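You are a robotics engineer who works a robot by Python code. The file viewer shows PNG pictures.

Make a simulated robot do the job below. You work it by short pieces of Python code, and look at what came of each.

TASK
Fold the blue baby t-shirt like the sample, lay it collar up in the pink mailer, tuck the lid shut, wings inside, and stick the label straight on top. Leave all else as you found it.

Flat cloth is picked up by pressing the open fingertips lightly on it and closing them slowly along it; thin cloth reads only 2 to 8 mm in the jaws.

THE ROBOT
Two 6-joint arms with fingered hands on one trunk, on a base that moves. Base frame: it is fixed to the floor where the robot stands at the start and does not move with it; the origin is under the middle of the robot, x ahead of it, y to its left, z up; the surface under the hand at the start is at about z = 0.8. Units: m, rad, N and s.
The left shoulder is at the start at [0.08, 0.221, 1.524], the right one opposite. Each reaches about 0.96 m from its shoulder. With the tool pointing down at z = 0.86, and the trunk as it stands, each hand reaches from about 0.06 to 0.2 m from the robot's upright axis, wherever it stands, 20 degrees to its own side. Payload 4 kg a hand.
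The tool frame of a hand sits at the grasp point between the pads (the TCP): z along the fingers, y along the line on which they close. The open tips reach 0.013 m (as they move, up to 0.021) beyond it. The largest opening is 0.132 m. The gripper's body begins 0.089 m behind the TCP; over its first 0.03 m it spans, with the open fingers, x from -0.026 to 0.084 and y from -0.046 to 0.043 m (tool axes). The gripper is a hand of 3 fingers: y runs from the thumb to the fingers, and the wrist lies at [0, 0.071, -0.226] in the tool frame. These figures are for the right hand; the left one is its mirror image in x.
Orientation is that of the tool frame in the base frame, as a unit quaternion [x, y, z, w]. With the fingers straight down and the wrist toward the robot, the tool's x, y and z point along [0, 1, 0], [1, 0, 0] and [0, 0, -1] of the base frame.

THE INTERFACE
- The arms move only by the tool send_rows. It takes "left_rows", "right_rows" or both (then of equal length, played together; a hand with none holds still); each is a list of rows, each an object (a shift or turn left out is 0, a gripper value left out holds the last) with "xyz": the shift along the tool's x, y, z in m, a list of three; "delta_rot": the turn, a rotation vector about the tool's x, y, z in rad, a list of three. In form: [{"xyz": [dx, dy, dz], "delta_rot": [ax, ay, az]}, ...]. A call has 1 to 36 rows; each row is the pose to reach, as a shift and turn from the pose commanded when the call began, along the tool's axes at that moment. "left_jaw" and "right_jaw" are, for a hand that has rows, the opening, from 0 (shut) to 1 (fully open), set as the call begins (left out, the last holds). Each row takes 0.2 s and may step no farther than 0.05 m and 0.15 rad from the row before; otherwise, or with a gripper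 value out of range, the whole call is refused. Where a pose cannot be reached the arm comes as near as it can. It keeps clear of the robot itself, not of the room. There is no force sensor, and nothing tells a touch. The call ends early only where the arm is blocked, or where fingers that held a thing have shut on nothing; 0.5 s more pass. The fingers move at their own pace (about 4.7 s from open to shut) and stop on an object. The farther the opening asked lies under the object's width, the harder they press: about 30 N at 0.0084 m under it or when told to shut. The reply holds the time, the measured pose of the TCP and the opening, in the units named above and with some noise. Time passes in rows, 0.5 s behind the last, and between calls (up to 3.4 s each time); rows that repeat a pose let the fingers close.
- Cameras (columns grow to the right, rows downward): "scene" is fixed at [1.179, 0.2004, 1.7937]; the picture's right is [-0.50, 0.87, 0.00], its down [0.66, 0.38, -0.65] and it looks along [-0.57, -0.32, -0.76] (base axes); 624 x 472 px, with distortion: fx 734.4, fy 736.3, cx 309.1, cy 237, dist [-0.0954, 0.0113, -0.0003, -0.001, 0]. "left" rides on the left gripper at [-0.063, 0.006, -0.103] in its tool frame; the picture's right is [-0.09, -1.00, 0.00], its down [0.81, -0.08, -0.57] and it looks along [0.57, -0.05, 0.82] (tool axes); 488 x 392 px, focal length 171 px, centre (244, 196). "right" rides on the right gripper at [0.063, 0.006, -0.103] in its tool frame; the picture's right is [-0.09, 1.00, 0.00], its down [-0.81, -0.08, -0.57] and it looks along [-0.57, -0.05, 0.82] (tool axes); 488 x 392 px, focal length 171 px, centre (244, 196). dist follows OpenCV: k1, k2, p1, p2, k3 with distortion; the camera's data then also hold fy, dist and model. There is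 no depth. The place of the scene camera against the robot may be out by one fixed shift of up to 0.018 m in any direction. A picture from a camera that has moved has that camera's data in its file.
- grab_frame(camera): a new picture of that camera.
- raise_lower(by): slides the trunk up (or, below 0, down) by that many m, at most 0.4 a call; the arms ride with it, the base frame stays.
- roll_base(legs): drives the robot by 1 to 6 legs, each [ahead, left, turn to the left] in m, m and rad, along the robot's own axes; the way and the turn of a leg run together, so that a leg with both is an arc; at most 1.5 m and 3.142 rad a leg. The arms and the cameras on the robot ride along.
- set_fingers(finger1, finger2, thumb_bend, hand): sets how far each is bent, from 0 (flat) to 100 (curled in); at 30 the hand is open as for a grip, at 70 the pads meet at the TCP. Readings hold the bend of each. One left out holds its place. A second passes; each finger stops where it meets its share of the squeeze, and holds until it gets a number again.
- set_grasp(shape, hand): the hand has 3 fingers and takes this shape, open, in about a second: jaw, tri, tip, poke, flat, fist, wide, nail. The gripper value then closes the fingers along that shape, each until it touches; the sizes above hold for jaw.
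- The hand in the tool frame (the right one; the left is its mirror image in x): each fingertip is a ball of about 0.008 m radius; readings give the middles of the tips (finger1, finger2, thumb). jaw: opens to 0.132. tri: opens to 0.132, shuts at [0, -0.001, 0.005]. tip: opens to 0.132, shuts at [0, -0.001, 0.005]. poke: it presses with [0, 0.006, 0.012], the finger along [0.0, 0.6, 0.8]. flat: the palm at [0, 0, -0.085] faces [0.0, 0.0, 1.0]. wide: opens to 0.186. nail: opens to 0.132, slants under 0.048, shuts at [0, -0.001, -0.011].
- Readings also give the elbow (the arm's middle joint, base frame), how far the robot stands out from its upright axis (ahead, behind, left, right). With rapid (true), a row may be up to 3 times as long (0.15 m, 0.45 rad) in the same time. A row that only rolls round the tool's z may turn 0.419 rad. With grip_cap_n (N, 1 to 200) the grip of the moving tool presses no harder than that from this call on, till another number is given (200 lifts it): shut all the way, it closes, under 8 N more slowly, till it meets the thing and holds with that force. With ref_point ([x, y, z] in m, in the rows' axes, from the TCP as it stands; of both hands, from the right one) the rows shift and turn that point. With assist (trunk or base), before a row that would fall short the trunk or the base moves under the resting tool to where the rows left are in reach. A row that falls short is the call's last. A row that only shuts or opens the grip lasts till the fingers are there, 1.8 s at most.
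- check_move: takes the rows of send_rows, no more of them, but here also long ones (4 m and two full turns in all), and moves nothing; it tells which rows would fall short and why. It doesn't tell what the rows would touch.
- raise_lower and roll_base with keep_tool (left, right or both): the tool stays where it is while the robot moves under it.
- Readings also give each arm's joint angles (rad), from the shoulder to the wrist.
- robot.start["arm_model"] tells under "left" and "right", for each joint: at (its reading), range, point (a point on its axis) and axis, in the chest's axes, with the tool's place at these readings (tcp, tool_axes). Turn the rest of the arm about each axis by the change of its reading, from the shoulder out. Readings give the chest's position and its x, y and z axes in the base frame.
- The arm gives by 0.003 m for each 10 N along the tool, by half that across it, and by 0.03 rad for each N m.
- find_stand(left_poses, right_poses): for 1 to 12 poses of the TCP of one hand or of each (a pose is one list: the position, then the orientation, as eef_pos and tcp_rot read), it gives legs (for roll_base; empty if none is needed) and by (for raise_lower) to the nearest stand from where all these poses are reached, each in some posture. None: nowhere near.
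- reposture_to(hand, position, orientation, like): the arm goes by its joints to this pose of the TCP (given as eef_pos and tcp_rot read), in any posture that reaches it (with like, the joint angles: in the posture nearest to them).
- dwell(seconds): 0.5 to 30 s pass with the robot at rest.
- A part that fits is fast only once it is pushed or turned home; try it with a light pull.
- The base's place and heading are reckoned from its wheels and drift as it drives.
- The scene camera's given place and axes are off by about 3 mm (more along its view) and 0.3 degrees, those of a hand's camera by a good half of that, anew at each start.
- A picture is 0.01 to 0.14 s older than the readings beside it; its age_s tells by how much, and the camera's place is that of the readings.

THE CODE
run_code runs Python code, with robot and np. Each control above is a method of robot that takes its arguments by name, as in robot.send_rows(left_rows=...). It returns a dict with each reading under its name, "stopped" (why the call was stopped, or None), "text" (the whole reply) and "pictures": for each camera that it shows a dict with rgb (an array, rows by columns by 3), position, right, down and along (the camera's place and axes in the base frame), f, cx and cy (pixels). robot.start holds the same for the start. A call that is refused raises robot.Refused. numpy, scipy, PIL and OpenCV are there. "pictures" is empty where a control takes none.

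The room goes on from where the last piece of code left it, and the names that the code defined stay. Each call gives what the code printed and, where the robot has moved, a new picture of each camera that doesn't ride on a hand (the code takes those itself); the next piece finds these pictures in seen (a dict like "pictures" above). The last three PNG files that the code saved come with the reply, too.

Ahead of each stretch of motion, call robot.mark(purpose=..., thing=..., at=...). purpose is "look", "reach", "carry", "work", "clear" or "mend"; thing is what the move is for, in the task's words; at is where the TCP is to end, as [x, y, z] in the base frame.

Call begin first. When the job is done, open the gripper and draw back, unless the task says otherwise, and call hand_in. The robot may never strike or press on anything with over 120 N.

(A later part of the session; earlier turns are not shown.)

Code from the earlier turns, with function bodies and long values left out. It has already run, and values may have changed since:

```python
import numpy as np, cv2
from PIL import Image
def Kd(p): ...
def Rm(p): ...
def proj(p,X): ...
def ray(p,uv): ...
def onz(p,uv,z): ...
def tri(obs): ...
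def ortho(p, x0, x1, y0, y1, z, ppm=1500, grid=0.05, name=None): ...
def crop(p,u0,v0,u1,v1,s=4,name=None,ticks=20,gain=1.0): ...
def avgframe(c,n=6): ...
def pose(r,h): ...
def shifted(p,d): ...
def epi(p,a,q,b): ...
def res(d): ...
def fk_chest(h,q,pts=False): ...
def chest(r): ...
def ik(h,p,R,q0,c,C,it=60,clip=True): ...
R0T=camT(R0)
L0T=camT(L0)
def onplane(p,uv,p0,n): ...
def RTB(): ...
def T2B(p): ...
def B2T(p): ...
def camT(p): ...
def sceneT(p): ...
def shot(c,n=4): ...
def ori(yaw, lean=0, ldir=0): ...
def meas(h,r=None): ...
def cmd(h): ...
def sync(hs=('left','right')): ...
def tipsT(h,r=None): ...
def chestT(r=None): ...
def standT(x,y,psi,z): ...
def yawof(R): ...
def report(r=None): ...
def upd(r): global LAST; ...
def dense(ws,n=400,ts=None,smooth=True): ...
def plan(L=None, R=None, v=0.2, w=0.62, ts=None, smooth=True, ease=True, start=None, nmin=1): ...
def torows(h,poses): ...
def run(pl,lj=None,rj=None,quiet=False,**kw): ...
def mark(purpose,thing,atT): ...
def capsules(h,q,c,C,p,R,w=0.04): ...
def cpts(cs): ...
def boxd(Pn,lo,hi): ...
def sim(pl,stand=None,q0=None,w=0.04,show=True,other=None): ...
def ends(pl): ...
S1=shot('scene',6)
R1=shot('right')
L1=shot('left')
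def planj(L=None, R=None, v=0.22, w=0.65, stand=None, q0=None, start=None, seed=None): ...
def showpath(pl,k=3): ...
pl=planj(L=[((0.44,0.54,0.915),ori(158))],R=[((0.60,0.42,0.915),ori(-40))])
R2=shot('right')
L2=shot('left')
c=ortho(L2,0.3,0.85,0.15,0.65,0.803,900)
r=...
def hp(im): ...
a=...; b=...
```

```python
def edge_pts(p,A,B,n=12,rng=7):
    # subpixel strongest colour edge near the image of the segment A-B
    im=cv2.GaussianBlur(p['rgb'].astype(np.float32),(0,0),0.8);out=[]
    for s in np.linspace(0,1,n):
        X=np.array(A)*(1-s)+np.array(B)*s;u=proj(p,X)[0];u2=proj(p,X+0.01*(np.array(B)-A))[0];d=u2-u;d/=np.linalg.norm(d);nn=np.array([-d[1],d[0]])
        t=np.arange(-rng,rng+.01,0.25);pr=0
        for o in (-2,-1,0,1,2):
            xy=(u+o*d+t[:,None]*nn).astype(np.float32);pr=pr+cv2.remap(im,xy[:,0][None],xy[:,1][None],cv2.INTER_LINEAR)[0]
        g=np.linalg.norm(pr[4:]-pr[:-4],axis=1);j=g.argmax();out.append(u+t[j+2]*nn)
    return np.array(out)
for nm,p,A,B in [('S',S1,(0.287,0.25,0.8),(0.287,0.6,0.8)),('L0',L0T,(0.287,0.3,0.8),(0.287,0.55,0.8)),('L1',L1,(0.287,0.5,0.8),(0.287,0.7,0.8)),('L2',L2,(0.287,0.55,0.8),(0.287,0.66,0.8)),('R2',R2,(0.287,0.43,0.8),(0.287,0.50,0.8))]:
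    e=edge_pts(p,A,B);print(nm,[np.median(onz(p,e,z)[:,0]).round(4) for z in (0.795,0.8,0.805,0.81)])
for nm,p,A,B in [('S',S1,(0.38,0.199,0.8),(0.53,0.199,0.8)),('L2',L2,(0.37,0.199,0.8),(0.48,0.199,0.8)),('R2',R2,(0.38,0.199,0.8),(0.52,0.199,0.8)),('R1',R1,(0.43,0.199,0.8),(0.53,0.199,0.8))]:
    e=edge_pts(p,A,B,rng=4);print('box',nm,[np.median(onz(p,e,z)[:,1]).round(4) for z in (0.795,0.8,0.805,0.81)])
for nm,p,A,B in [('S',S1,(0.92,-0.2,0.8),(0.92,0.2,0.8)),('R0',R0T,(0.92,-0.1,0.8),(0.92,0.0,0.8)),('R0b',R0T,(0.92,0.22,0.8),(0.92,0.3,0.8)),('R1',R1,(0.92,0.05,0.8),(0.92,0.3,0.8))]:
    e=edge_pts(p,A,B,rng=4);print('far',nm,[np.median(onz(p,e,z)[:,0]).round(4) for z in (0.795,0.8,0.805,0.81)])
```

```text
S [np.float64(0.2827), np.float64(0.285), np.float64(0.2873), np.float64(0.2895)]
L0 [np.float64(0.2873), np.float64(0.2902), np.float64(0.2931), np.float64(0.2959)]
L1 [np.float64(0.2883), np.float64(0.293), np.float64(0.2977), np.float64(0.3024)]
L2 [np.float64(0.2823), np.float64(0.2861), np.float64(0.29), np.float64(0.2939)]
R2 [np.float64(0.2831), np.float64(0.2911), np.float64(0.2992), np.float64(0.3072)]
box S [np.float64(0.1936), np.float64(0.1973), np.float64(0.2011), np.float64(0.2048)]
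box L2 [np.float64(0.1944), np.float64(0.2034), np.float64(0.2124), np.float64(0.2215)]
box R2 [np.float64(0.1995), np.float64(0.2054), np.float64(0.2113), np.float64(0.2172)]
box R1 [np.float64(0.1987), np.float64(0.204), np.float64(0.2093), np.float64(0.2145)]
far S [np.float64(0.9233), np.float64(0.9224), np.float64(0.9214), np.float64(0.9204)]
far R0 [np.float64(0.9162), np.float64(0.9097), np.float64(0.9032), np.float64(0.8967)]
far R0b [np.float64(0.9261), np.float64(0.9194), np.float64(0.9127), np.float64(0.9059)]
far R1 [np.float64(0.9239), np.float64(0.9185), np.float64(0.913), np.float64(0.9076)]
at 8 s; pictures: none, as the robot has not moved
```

```python
sync()
def overlay(p,pts,u0,v0,u1,v1,s,name=None,gain=1.2,rad=0.008,lines=()):
    im=crop(p,u0,v0,u1,v1,s,None,ticks=10 if (u1-u0)<250 else 40,gain=gain)
    for X in pts:
        a=np.linspace(0,2*np.pi,24);c=np.array(X)+rad*np.c_[np.cos(a),np.sin(a),0*a]
        uv=(proj(p,c)-[u0,v0]+.5)*s;cv2.polylines(im,[uv.astype(np.int32)],True,(255,0,0),1)
    for ln in lines:
        uv=(proj(p,np.array(ln))-[u0,v0]+.5)*s;cv2.polylines(im,[uv.astype(np.int32)],False,(0,255,0),1)
    if name: Image.fromarray(im).save(name)
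    return im
print(tri([(L2,(289,121)),(L0T,(191,93.5)),(S1,(386,441))]))
for z in (0.815,0.825,0.835): print(z,onz(L2,[(295,112),(289,121),(282,140),(275,165)],z).round(3).tolist())
def tipsat(p,R,w=0.039):
    y=0.008+w/2
    return np.array(p)+R.apply([[0.012,y,0.005],[-0.012,y,0.005],[0,-y-0.001,0.004]])
TA=tipsat((0.585,0.418,0.813),ori(-25))
overlay(L2,[(0.477,0.543,0.808)]+list(TA),240,90,410,240,6,'c1.png')
overlay(R2,list(TA),75,75,285,230,5,'c2.png')
```

```text
(array([0.48917273, 0.54332906, 0.82127769]), array([0.0023, 0.0008, 0.0016]))
0.815 [[0.498, 0.551, 0.815], [0.491, 0.544, 0.815], [0.48, 0.525, 0.815], [0.466, 0.496, 0.815]]
0.825 [[0.496, 0.553, 0.825], [0.489, 0.547, 0.825], [0.479, 0.529, 0.825], [0.466, 0.501, 0.825]]
0.835 [[0.494, 0.556, 0.835], [0.487, 0.549, 0.835], [0.478, 0.532, 0.835], [0.465, 0.506, 0.835]]
at 8 s; pictures: c1.png, c2.png
```

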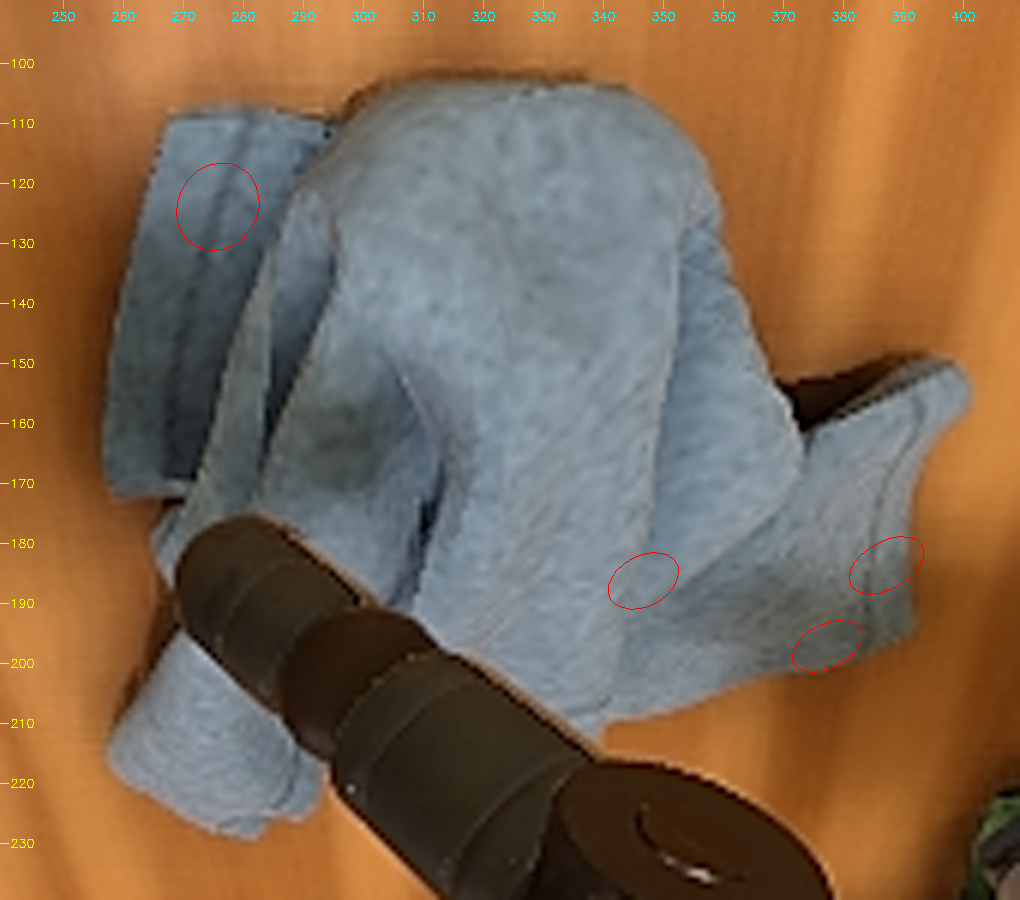

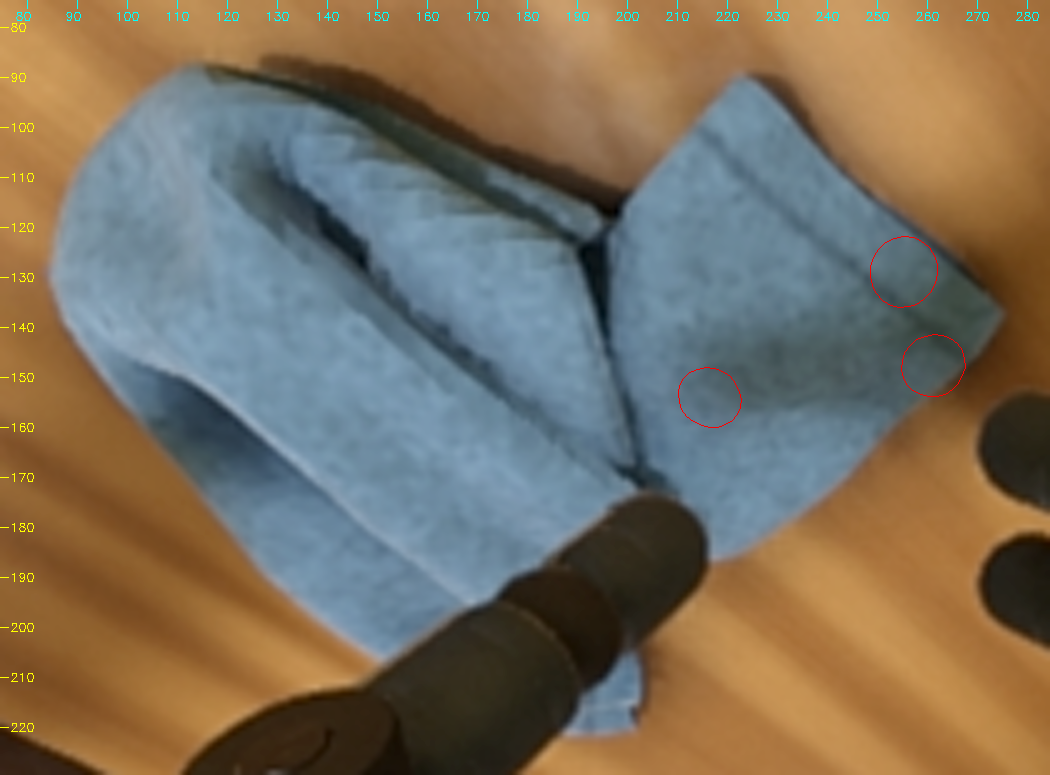

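```python
RL=ori(158,3,158);RR=ori(-20)
pl=plan(L=[((0.436,0.560,0.845),RL),((0.4496,0.5547,0.822),RL),((0.4496,0.5547,0.8145),RL)],
        R=[((0.594,0.417,0.845),RR),((0.587,0.419,0.822),RR),((0.587,0.419,0.813),RR)],v=0.09)
sim(pl)
mark('reach','sleeves of the blue baby t-shirt',(0.587,0.419,0.813))
r=run(pl)
print(tipsT('left').round(4),tipsT('right').round(4),r['left_fingertips'],r['right_fingertips'])
R3=shot('right');L3=shot('left')
crop(R3,100,50,400,300,3,'c2.png',ticks=40,gain=1.3)
crop(L3,100,50,400,300,3,'c3.png',ticks=40,gain=1.3)
```

```text
rows 8 {}
  left ikerr 0.0000 min [-0.56  0.03  1.19  0.29 -1.01  2.56] max [-0.52  0.15  1.61  0.35 -0.76  2.68] end [-0.54  0.15  1.19  0.35 -0.76  2.56] maxstep 0.08
  right ikerr 0.0000 min [ 0.13  0.27  0.83  0.47 -1.9   0.73] max [ 0.17  0.39  1.3   0.63 -1.74  1.15] end [ 0.13  0.39  0.83  0.47 -1.74  0.73] maxstep 0.09
t 9.9 stopped None
left T [0.4502 0.555  0.8173] yaw 158.0 z [-0.04  0.02 -1.  ] err mm [0.6 0.3 2.8] rot 0.011 w 0.0389 bend [58.0, 58.0, 58.0] q [-0.55  0.13  0.    1.22  0.34 -0.76  2.57]
right T [0.5864 0.4197 0.8174] yaw -20.1 z [-0.    0.01 -1.  ] err mm [-0.6  0.7  4.4] rot 0.007 w 0.0394 bend [58.0, 58.0, 58.0] q [ 0.13  0.37  0.    0.88  0.48 -1.76  0.74]
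[[0.4296 0.5764 0.8135]
 [0.4201 0.5542 0.8132]
 [0.4755 0.545  0.8126]] [[0.6166 0.4216 0.8121]
 [0.6087 0.3989 0.8124]
 [0.5604 0.4298 0.8143]] [[-0.0121, 0.0269, 0.0051], [0.012, 0.0274, 0.0052], [-0.0002, -0.0274, 0.0035]] [[0.0121, 0.0277, 0.0052], [-0.0119, 0.0281, 0.0048], [0.0006, -0.0279, 0.0032]]
at 10 s; pictures: scene, c2.png, c3.png
```

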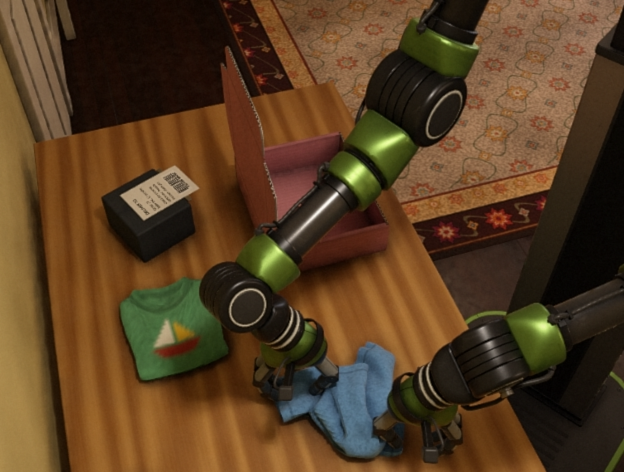

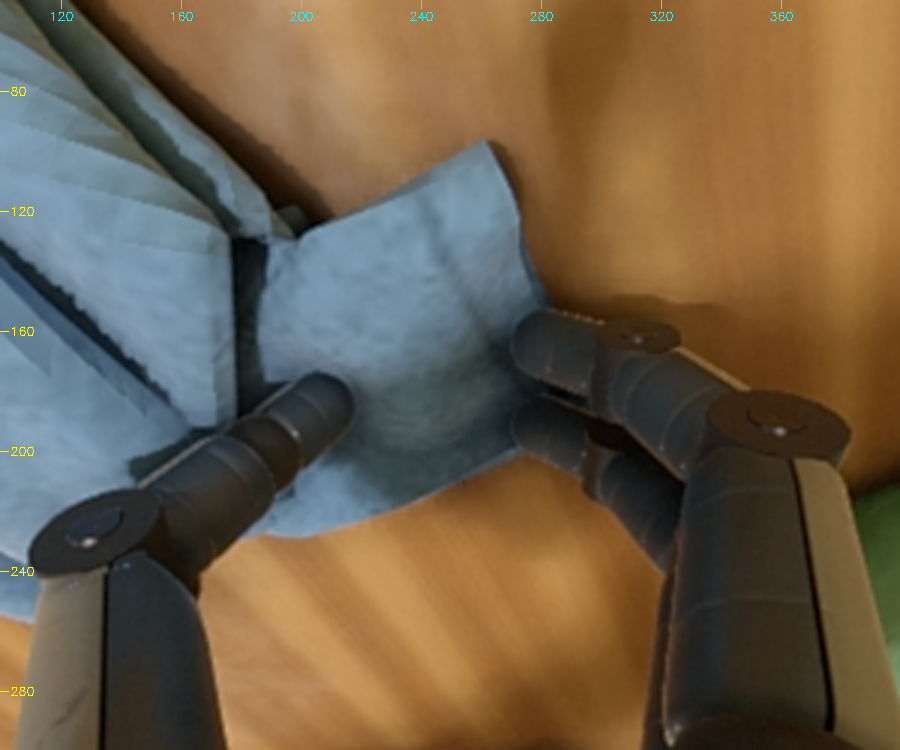

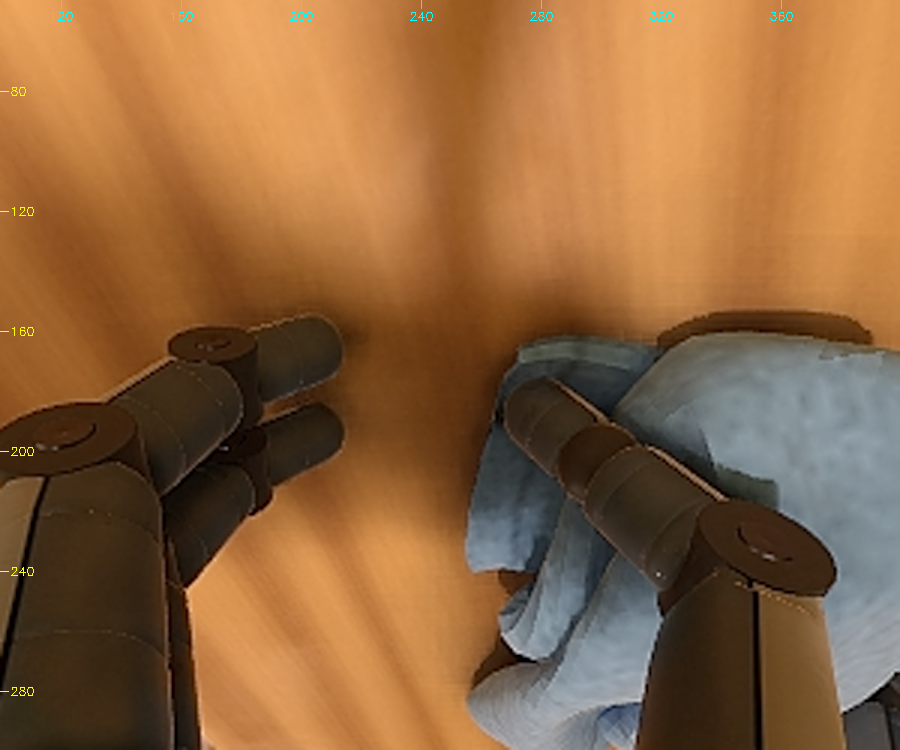

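```python
mark('reach','far sleeve of the blue baby t-shirt',(0.587,0.419,0.8145))
pl={'right':[(np.array([0.587,0.419,0.8145]),RR)]*2}
r=run(pl,rj=0.0)
print(r['right_fingertips'],tipsT('right').round(4))
R3=shot('right')
crop(R3,140,80,360,280,4,'c2.png',ticks=40,gain=1.3)
```

```text
t 10.8 stopped None
left T [0.4507 0.555  0.8173] yaw 158.0 z [-0.03  0.02 -1.  ] err mm [1.1 0.3 2.8] rot 0.015 w 0.0382 bend [58.0, 58.0, 58.0] q [-0.55  0.13  0.    1.22  0.34 -0.76  2.57]
right T [0.5863 0.4196 0.8177] yaw -20.1 z [-0.01  0.01 -1.  ] err mm [-0.7  0.6  3.2] rot 0.010 w 0.0261 bend [65.0, 65.0, 59.0] q [ 0.13  0.37  0.    0.88  0.48 -1.77  0.74]
[[0.0121, 0.0172, 0.0049], [-0.0117, 0.0156, 0.0049], [0.0002, -0.0265, 0.0036]] [[0.6066 0.4251 0.8127]
 [0.5969 0.4033 0.8126]
 [0.5615 0.4289 0.8143]]
at 11 s; pictures: scene, c2.png
```

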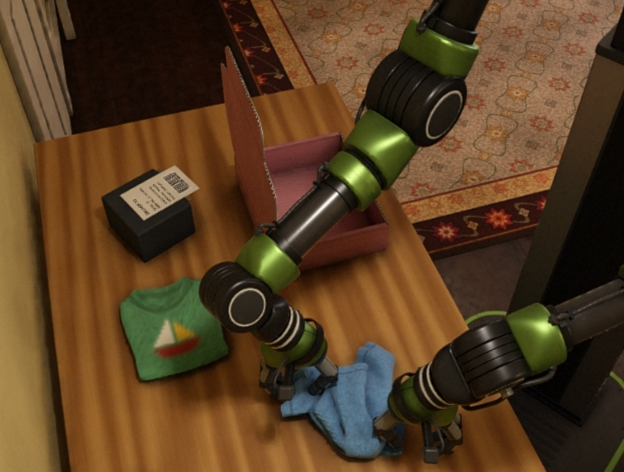

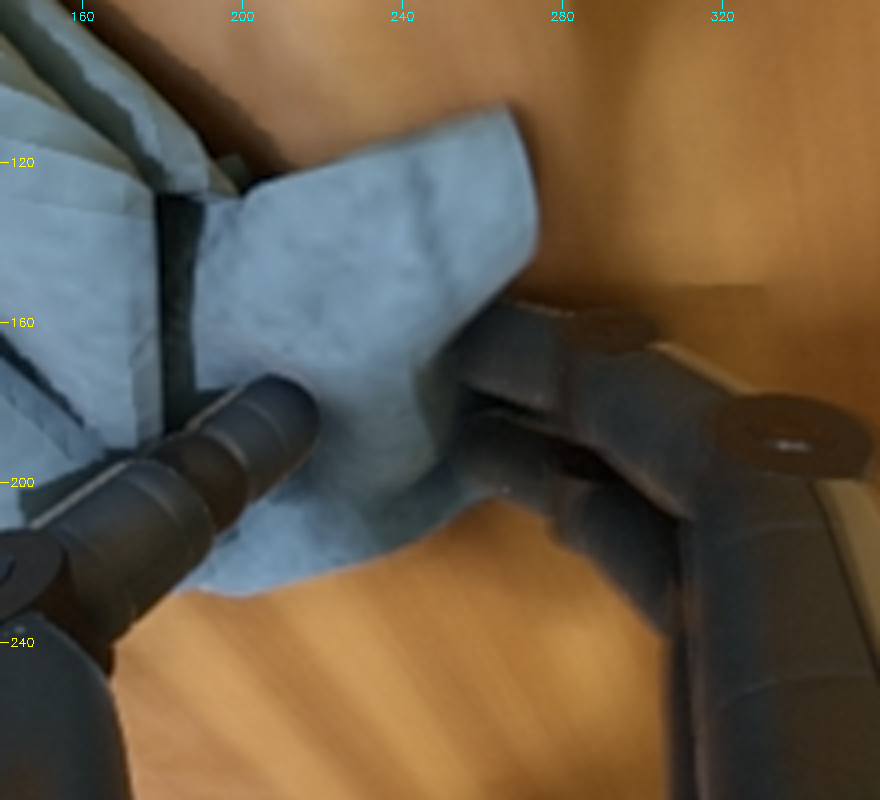

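```python
R3=shot('right')
crop(R3,140,80,360,280,4,'c2.png',ticks=40,gain=1.3)
r=robot.grab_frame(camera='right');print(r['text'],r['taken'])
```

```text
taken
at 12 s; pictures: c2.png
```

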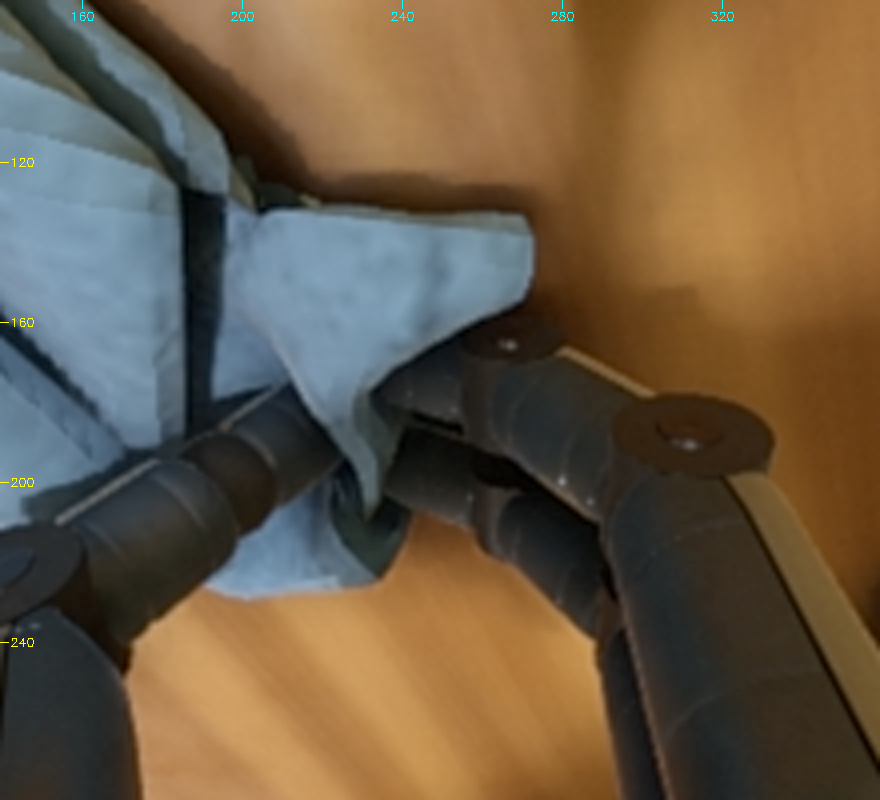

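```python
def atthumb(th,R,z,y=-0.0275): 
    p=np.array([th[0],th[1],0])-R.apply([0,y,0.0035]);p[2]=z;return (p,R)
Ls=[atthumb((0.467,0.585),ori(143,4,143),0.815),atthumb((0.458,0.63),ori(125,4,125),0.815)]
Rs=[((0.589,0.403,0.835),ori(-32)),((0.59,0.375,0.84),ori(-48))]
pl=plan(L=Ls,R=Rs,v=0.07,w=0.4);sim(pl)
mark('work','pull the sleeves of the blue baby t-shirt apart',Ls[-1][0])
r=run(pl)
print(tipsT('left').round(4))
R3=shot('right');L3=shot('left')
crop(R3,0,0,488,392,2,'c2.png',ticks=40,gain=1.2)
crop(L3,0,0,488,392,2,'c3.png',ticks=40,gain=1.2)
```

```text
rows 9 {'right-wings': (0.011, (8, 'fore2'))}
  left ikerr 0.0000 min [-0.52  0.15  1.04  0.38 -1.17  1.67] max [-0.27  0.26  1.18  0.65 -0.78  2.49] end [-0.27  0.26  1.04  0.65 -1.17  1.67] maxstep 0.13
  right ikerr 0.0000 min [ 0.14  0.22  0.86  0.49 -1.77  0.76] max [ 0.26  0.38  1.17  0.63 -1.7   1.11] end [ 0.26  0.22  1.17  0.63 -1.7   1.11] maxstep 0.06
t 14.7 stopped None
left T [0.444  0.6517 0.8181] yaw 125.1 z [-0.03  0.05 -1.  ] err mm [ 1.6 -0.6  3.1] rot 0.012 w 0.0408 bend [58.0, 58.0, 57.0] q [-0.27  0.23  0.    1.09  0.66 -1.18  1.68]
right T [0.589  0.3757 0.8407] yaw -48.2 z [ 0.  0. -1.] err mm [-1.   0.7  0.7] rot 0.004 w 0.0088 bend [74.0, 75.0, 62.0] q [ 0.26  0.19  0.    1.21  0.63 -1.71  1.12]
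[[0.4383 0.6809 0.8146]
 [0.4183 0.6674 0.8145]
 [0.4611 0.6264 0.8125]]
at 15 s; pictures: scene, c2.png, c3.png
```

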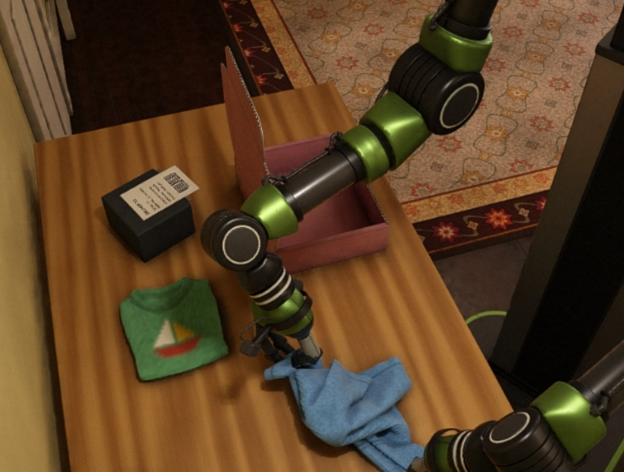

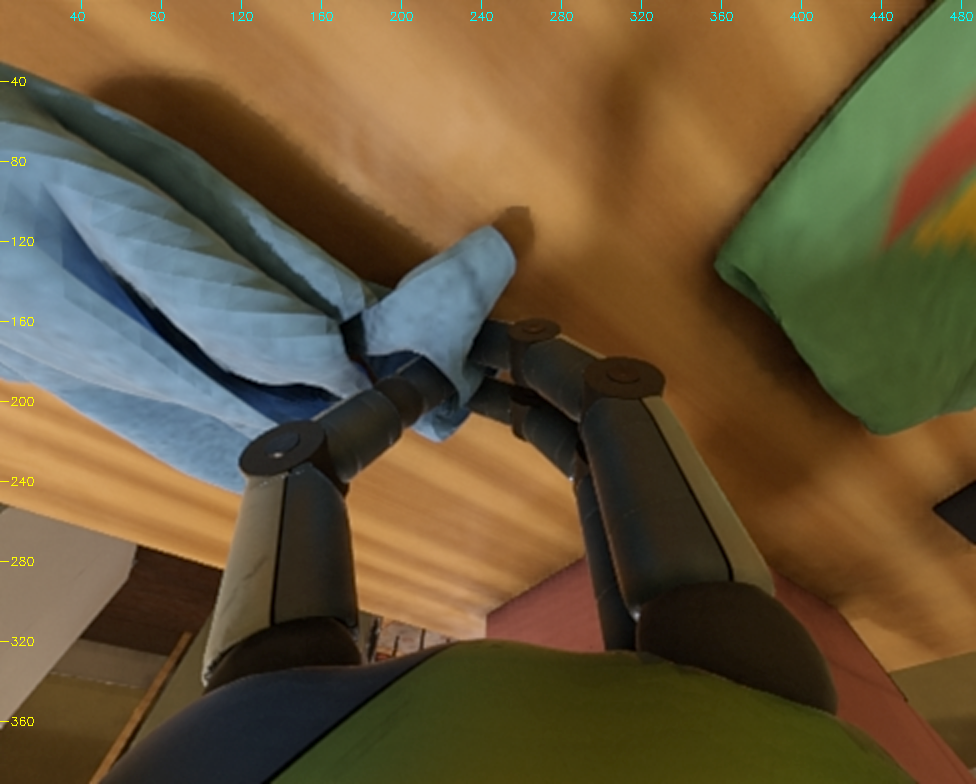

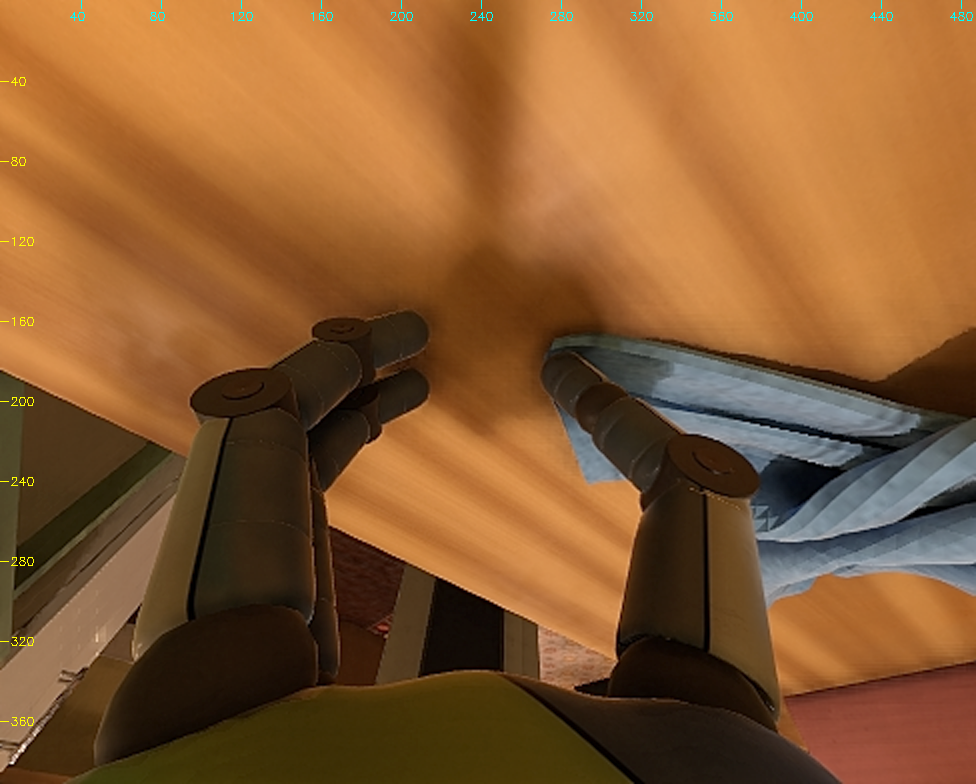

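```python
S3=shot('scene',6);L3=shot('left')
crop(S3,250,330,450,472,6,'c1.png',gain=1.2)
crop(L3,260,140,488,330,5,'c2.png',gain=1.2)
a=ortho(S3,0.33,0.68,0.3,0.7,0.81,1600);c=ortho(L3,0.33,0.68,0.3,0.7,0.81,1600)
Image.fromarray(np.hstack([a,c])).save('o.png')
```

```text
at 15 s; pictures: c1.png, c2.png, o.png
```

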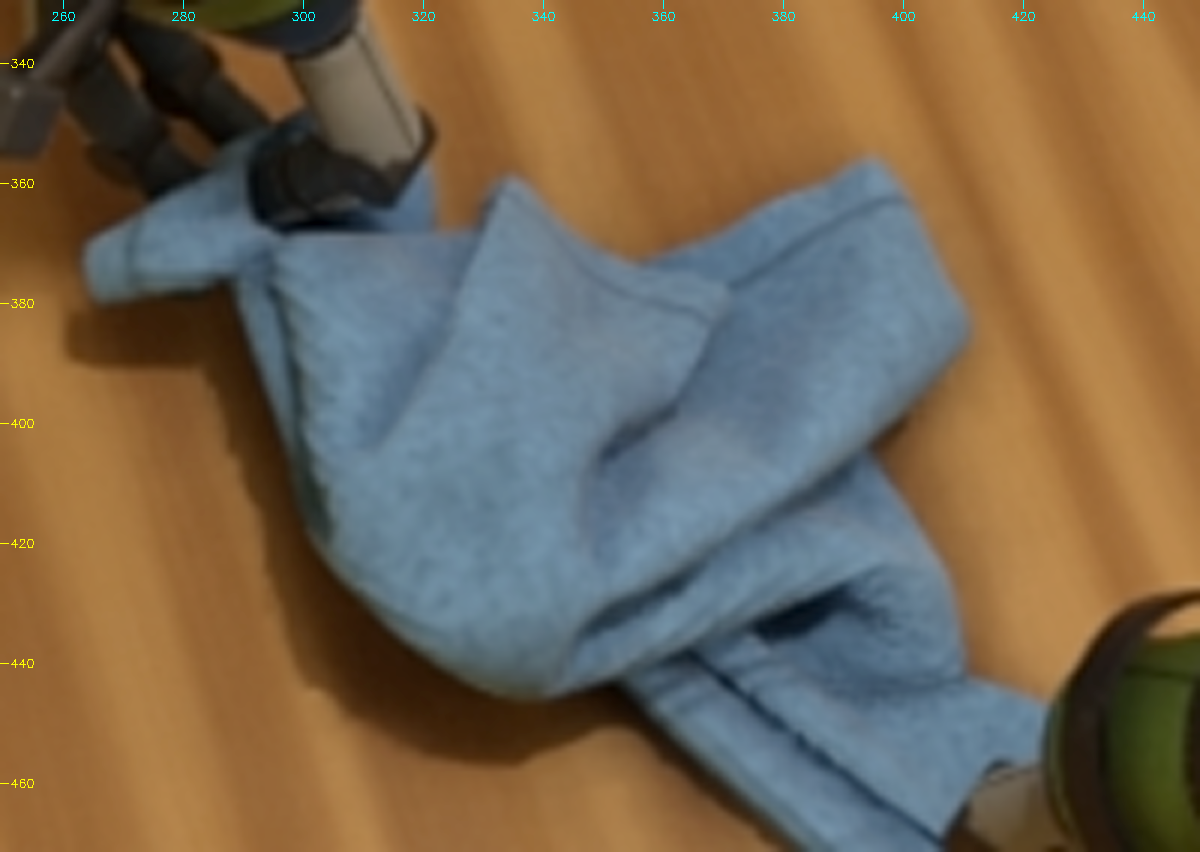

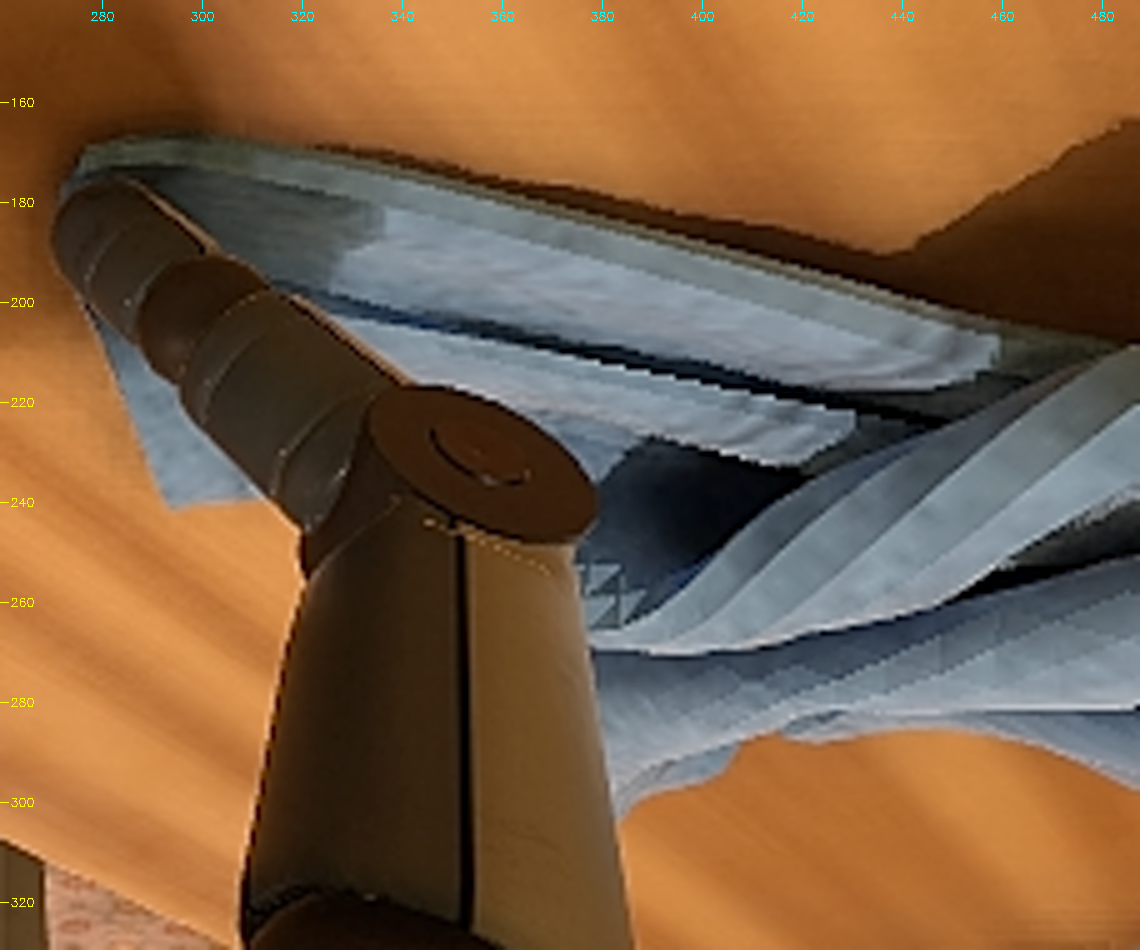

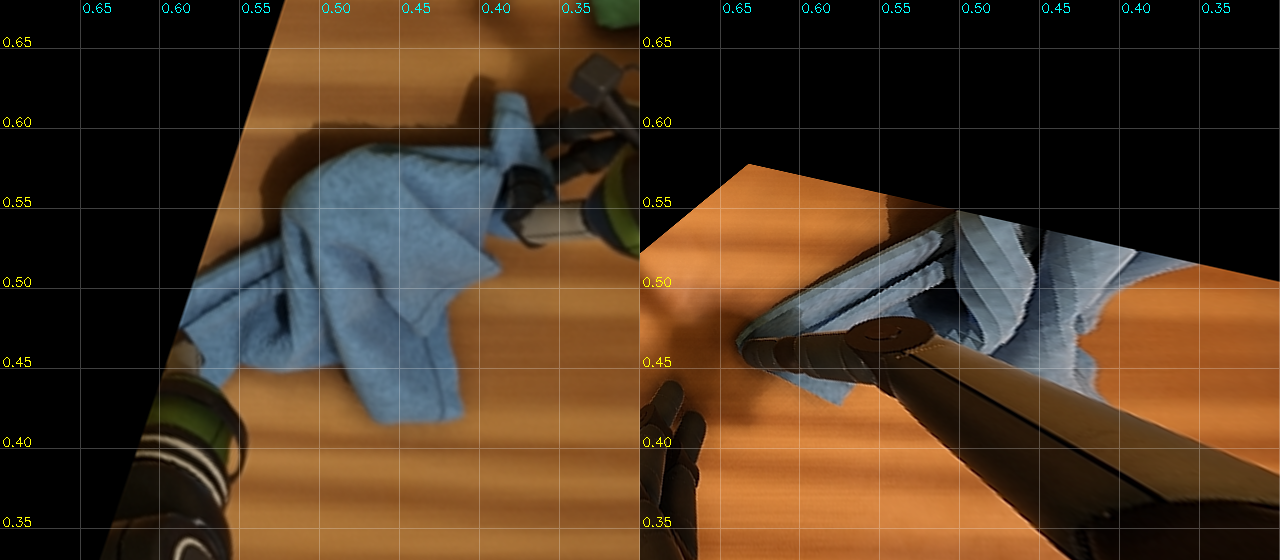

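```python
def grip(lj=None,rj=None,n=1,**kw):
    pl={}
    if lj is not None: pl['left']=[cmd('left')]*n
    if rj is not None: pl['right']=[cmd('right')]*n
    return run(pl,lj=lj,rj=rj,**kw)
RL=ori(120)
pl=plan(L=[((0.448,0.644,0.835),ori(124,2,124)),((0.472,0.598,0.835),RL),((0.475,0.592,0.815),RL)],v=0.1);sim(pl)
mark('reach','near sleeve of the blue baby t-shirt',(0.475,0.592,0.815))
r=run(pl,quiet=True)
L4a=shot('left',2)
r=grip(lj=0)
L4=shot('left',2)
Image.fromarray(np.hstack([crop(L4a,140,90,380,290,3,ticks=40,gain=1.3),crop(L4,140,90,380,290,3,ticks=40,gain=1.3)])).save('c1.png')
```

```text
rows 6 {}
  left ikerr 0.0000 min [-0.38  0.25  0.93  0.66 -1.22  1.63] max [-0.27  0.32  1.12  0.74 -1.11  1.69] end [-0.38  0.32  0.93  0.74 -1.11  1.63] maxstep 0.07
t 19.1 stopped None
left T [0.4751 0.5923 0.8166] yaw 120.0 z [ 0.  0. -1.] err mm [0.1 0.3 1.6] rot 0.006 w 0.0 bend [72.0, 72.0, 70.0] q [-0.38  0.3   0.    0.98  0.73 -1.12  1.64]
right T [0.5895 0.375  0.8406] yaw -48.2 z [ 0.  0. -1.] err mm [-0.5 -0.   0.6] rot 0.005 w 0.0088 bend [74.0, 75.0, 62.0] q [ 0.26  0.19  0.    1.21  0.63 -1.71  1.12]
at 19 s; pictures: scene, c1.png
```

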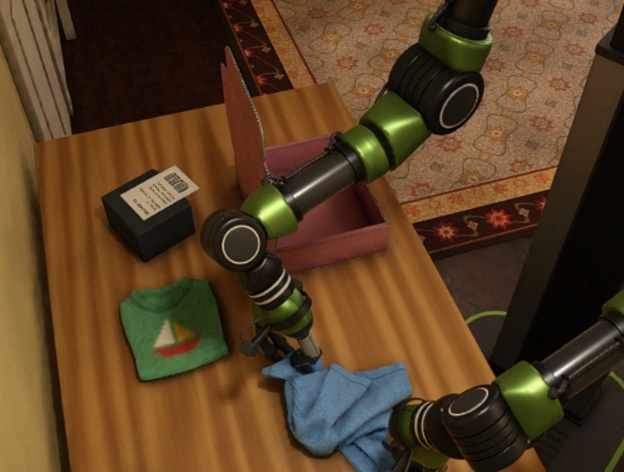

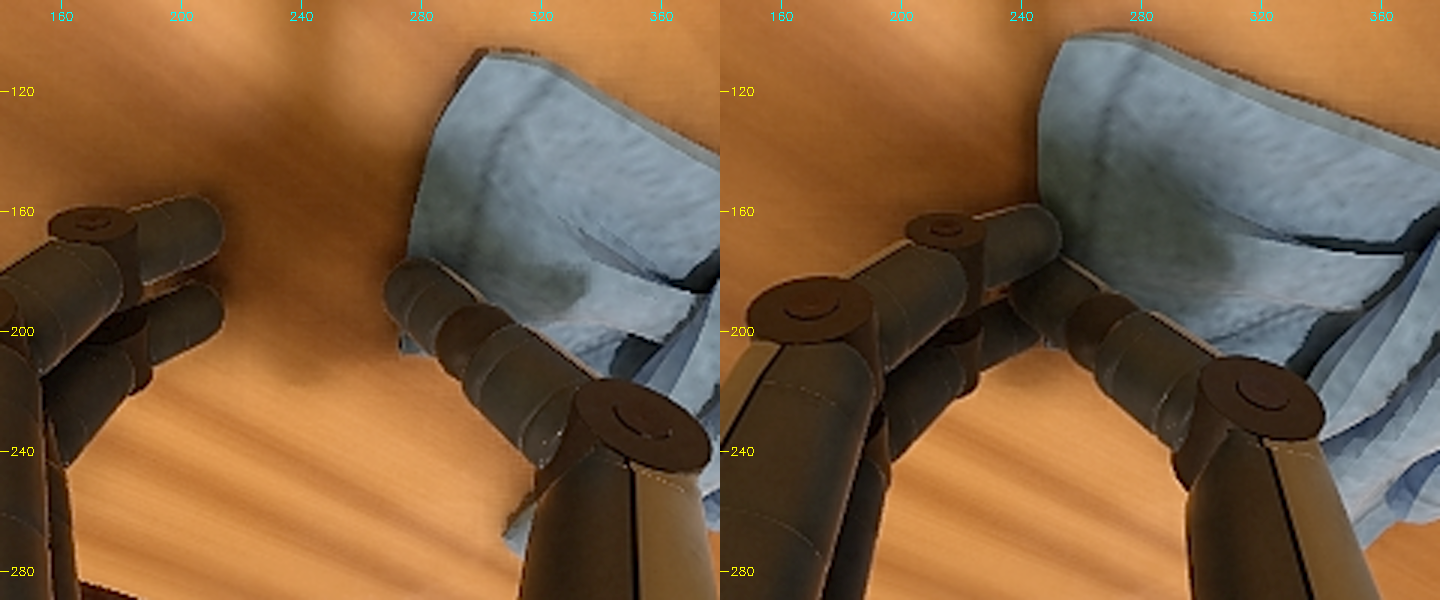

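```python
S4=shot('scene',6);L4=shot('left')
crop(S4,250,330,450,472,6,'c1.png',gain=1.2)
crop(L4,220,80,488,330,4,'c2.png',gain=1.2)
a=ortho(L4a,0.43,0.63,0.45,0.65,0.806,3000,grid=0.02);c=ortho(L4,0.43,0.63,0.45,0.65,0.806,3000,grid=0.02)
Image.fromarray(np.hstack([a,c])).save('o.png')
```

```text
at 22 s; pictures: c1.png, c2.png, o.png
```

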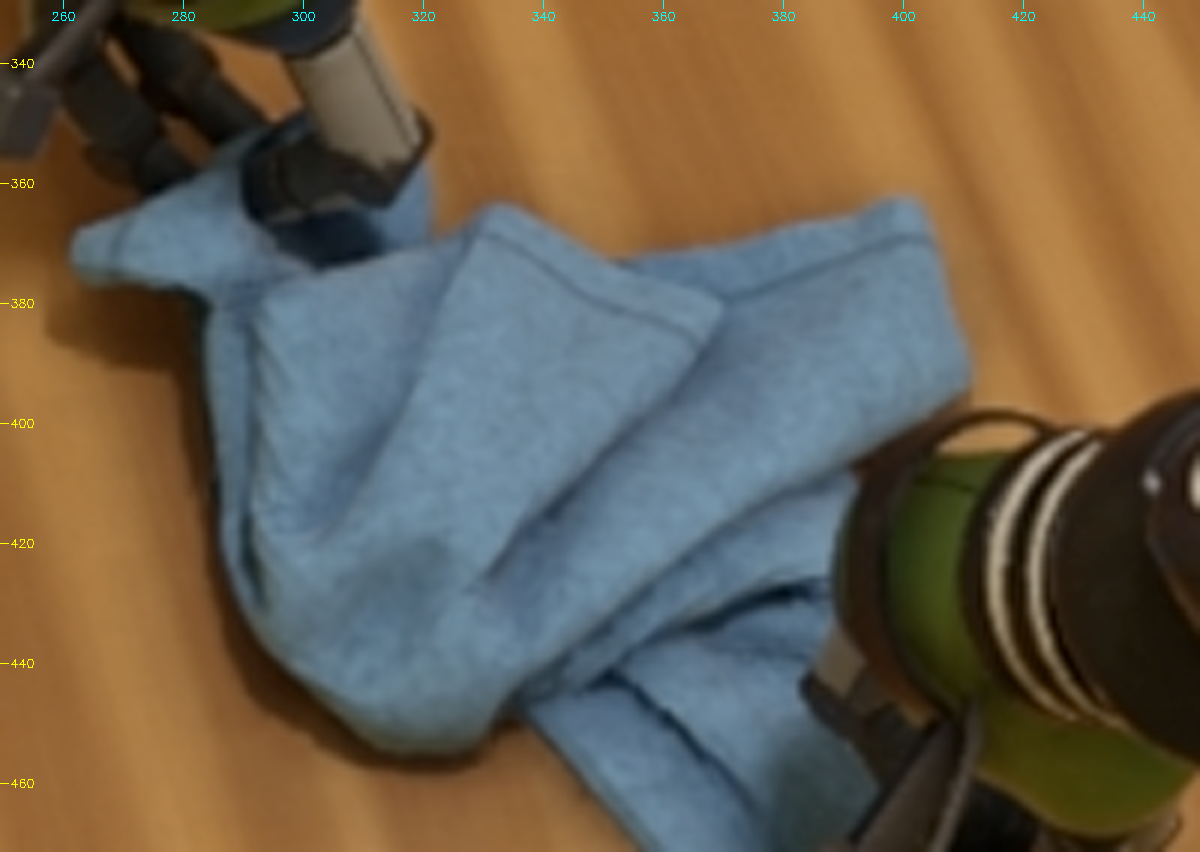

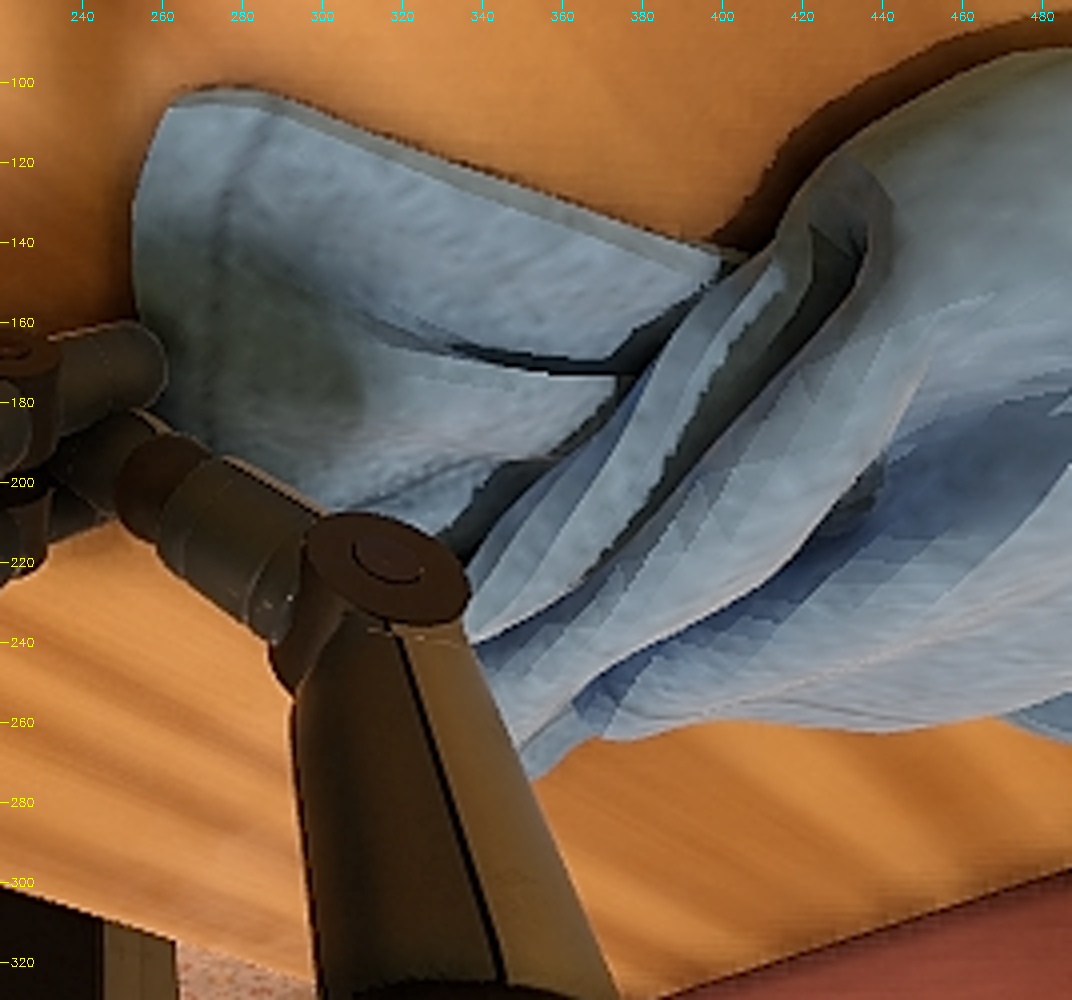

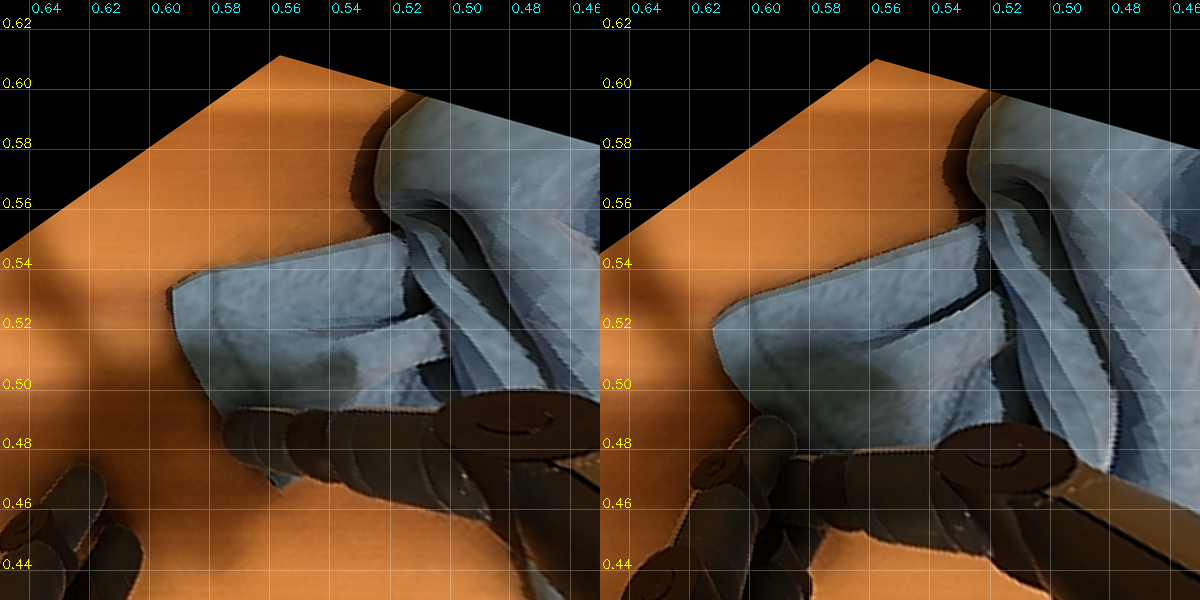

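```python
RL=ori(108)
pl=plan(L=[((0.477,0.592,0.835),ori(119)),((0.517,0.562,0.836),RL)],v=0.06);sim(pl)
mark('mend','near sleeve of the blue baby t-shirt',(0.517,0.562,0.815))
r=run(pl,lj=0.27)
L5=shot('left',2)
overlay(L5,tipsat((0.517,0.562,0.812),RL,0.035),160,60,420,280,4,'c1.png')
```

```text
rows 7 {}
  left ikerr 0.0000 min [-0.44  0.3   0.73  0.72 -1.21  1.49] max [-0.38  0.49  1.02  0.75 -1.13  1.66] end [-0.44  0.49  0.73  0.75 -1.18  1.49] maxstep 0.07
t 24.0 stopped None
left T [0.5173 0.562  0.8358] yaw 108.1 z [ 0.    0.01 -1.  ] err mm [ 0.3  0.  -0.2] rot 0.007 w 0.0341 bend [59.0, 59.0, 60.0] q [-0.45  0.47  0.    0.79  0.74 -1.19  1.52]
right T [0.5899 0.3751 0.8405] yaw -48.2 z [ 0.  0. -1.] err mm [-0.1  0.1  0.5] rot 0.005 w 0.0088 bend [74.0, 75.0, 62.0] q [ 0.26  0.19  0.    1.21  0.63 -1.71  1.12]
at 24 s; pictures: scene, c1.png
```

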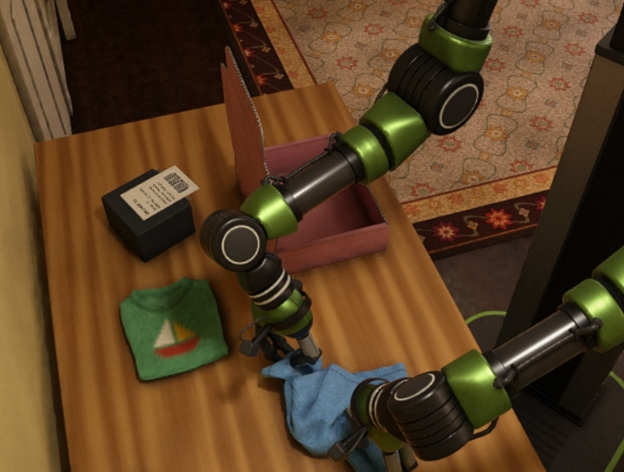

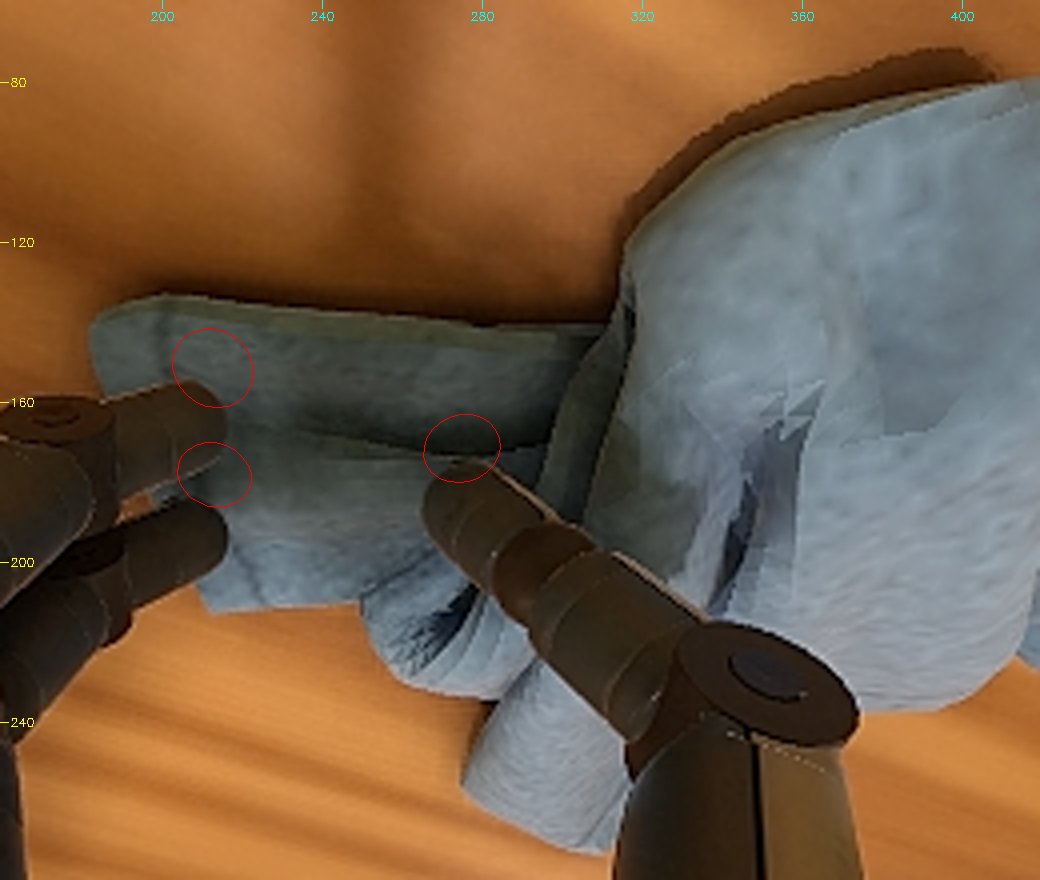

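```python
mark('reach','near sleeve of the blue baby t-shirt',(0.518,0.562,0.8145))
r=run(plan(L=[((0.518,0.562,0.8145),RL)],v=0.06),quiet=True)
r=grip(lj=0)
L5=shot('left',2)
crop(L5,140,60,420,280,4,'c1.png',ticks=40,gain=1.3)
```

```text
t 28.0 stopped None
left T [0.5193 0.5628 0.8158] yaw 108.1 z [ 0.  0. -1.] err mm [1.3 0.8 1.3] rot 0.004 w 0.0013 bend [73.0, 72.0, 67.0] q [-0.44  0.53  0.    0.61  0.78 -1.11  1.43]
right T [0.5897 0.3752 0.8407] yaw -48.2 z [ 0.  0. -1.] err mm [-0.3  0.2  0.7] rot 0.005 w 0.0088 bend [74.0, 75.0, 62.0] q [ 0.26  0.19  0.    1.21  0.63 -1.71  1.12]
at 28 s; pictures: scene, c1.png
```

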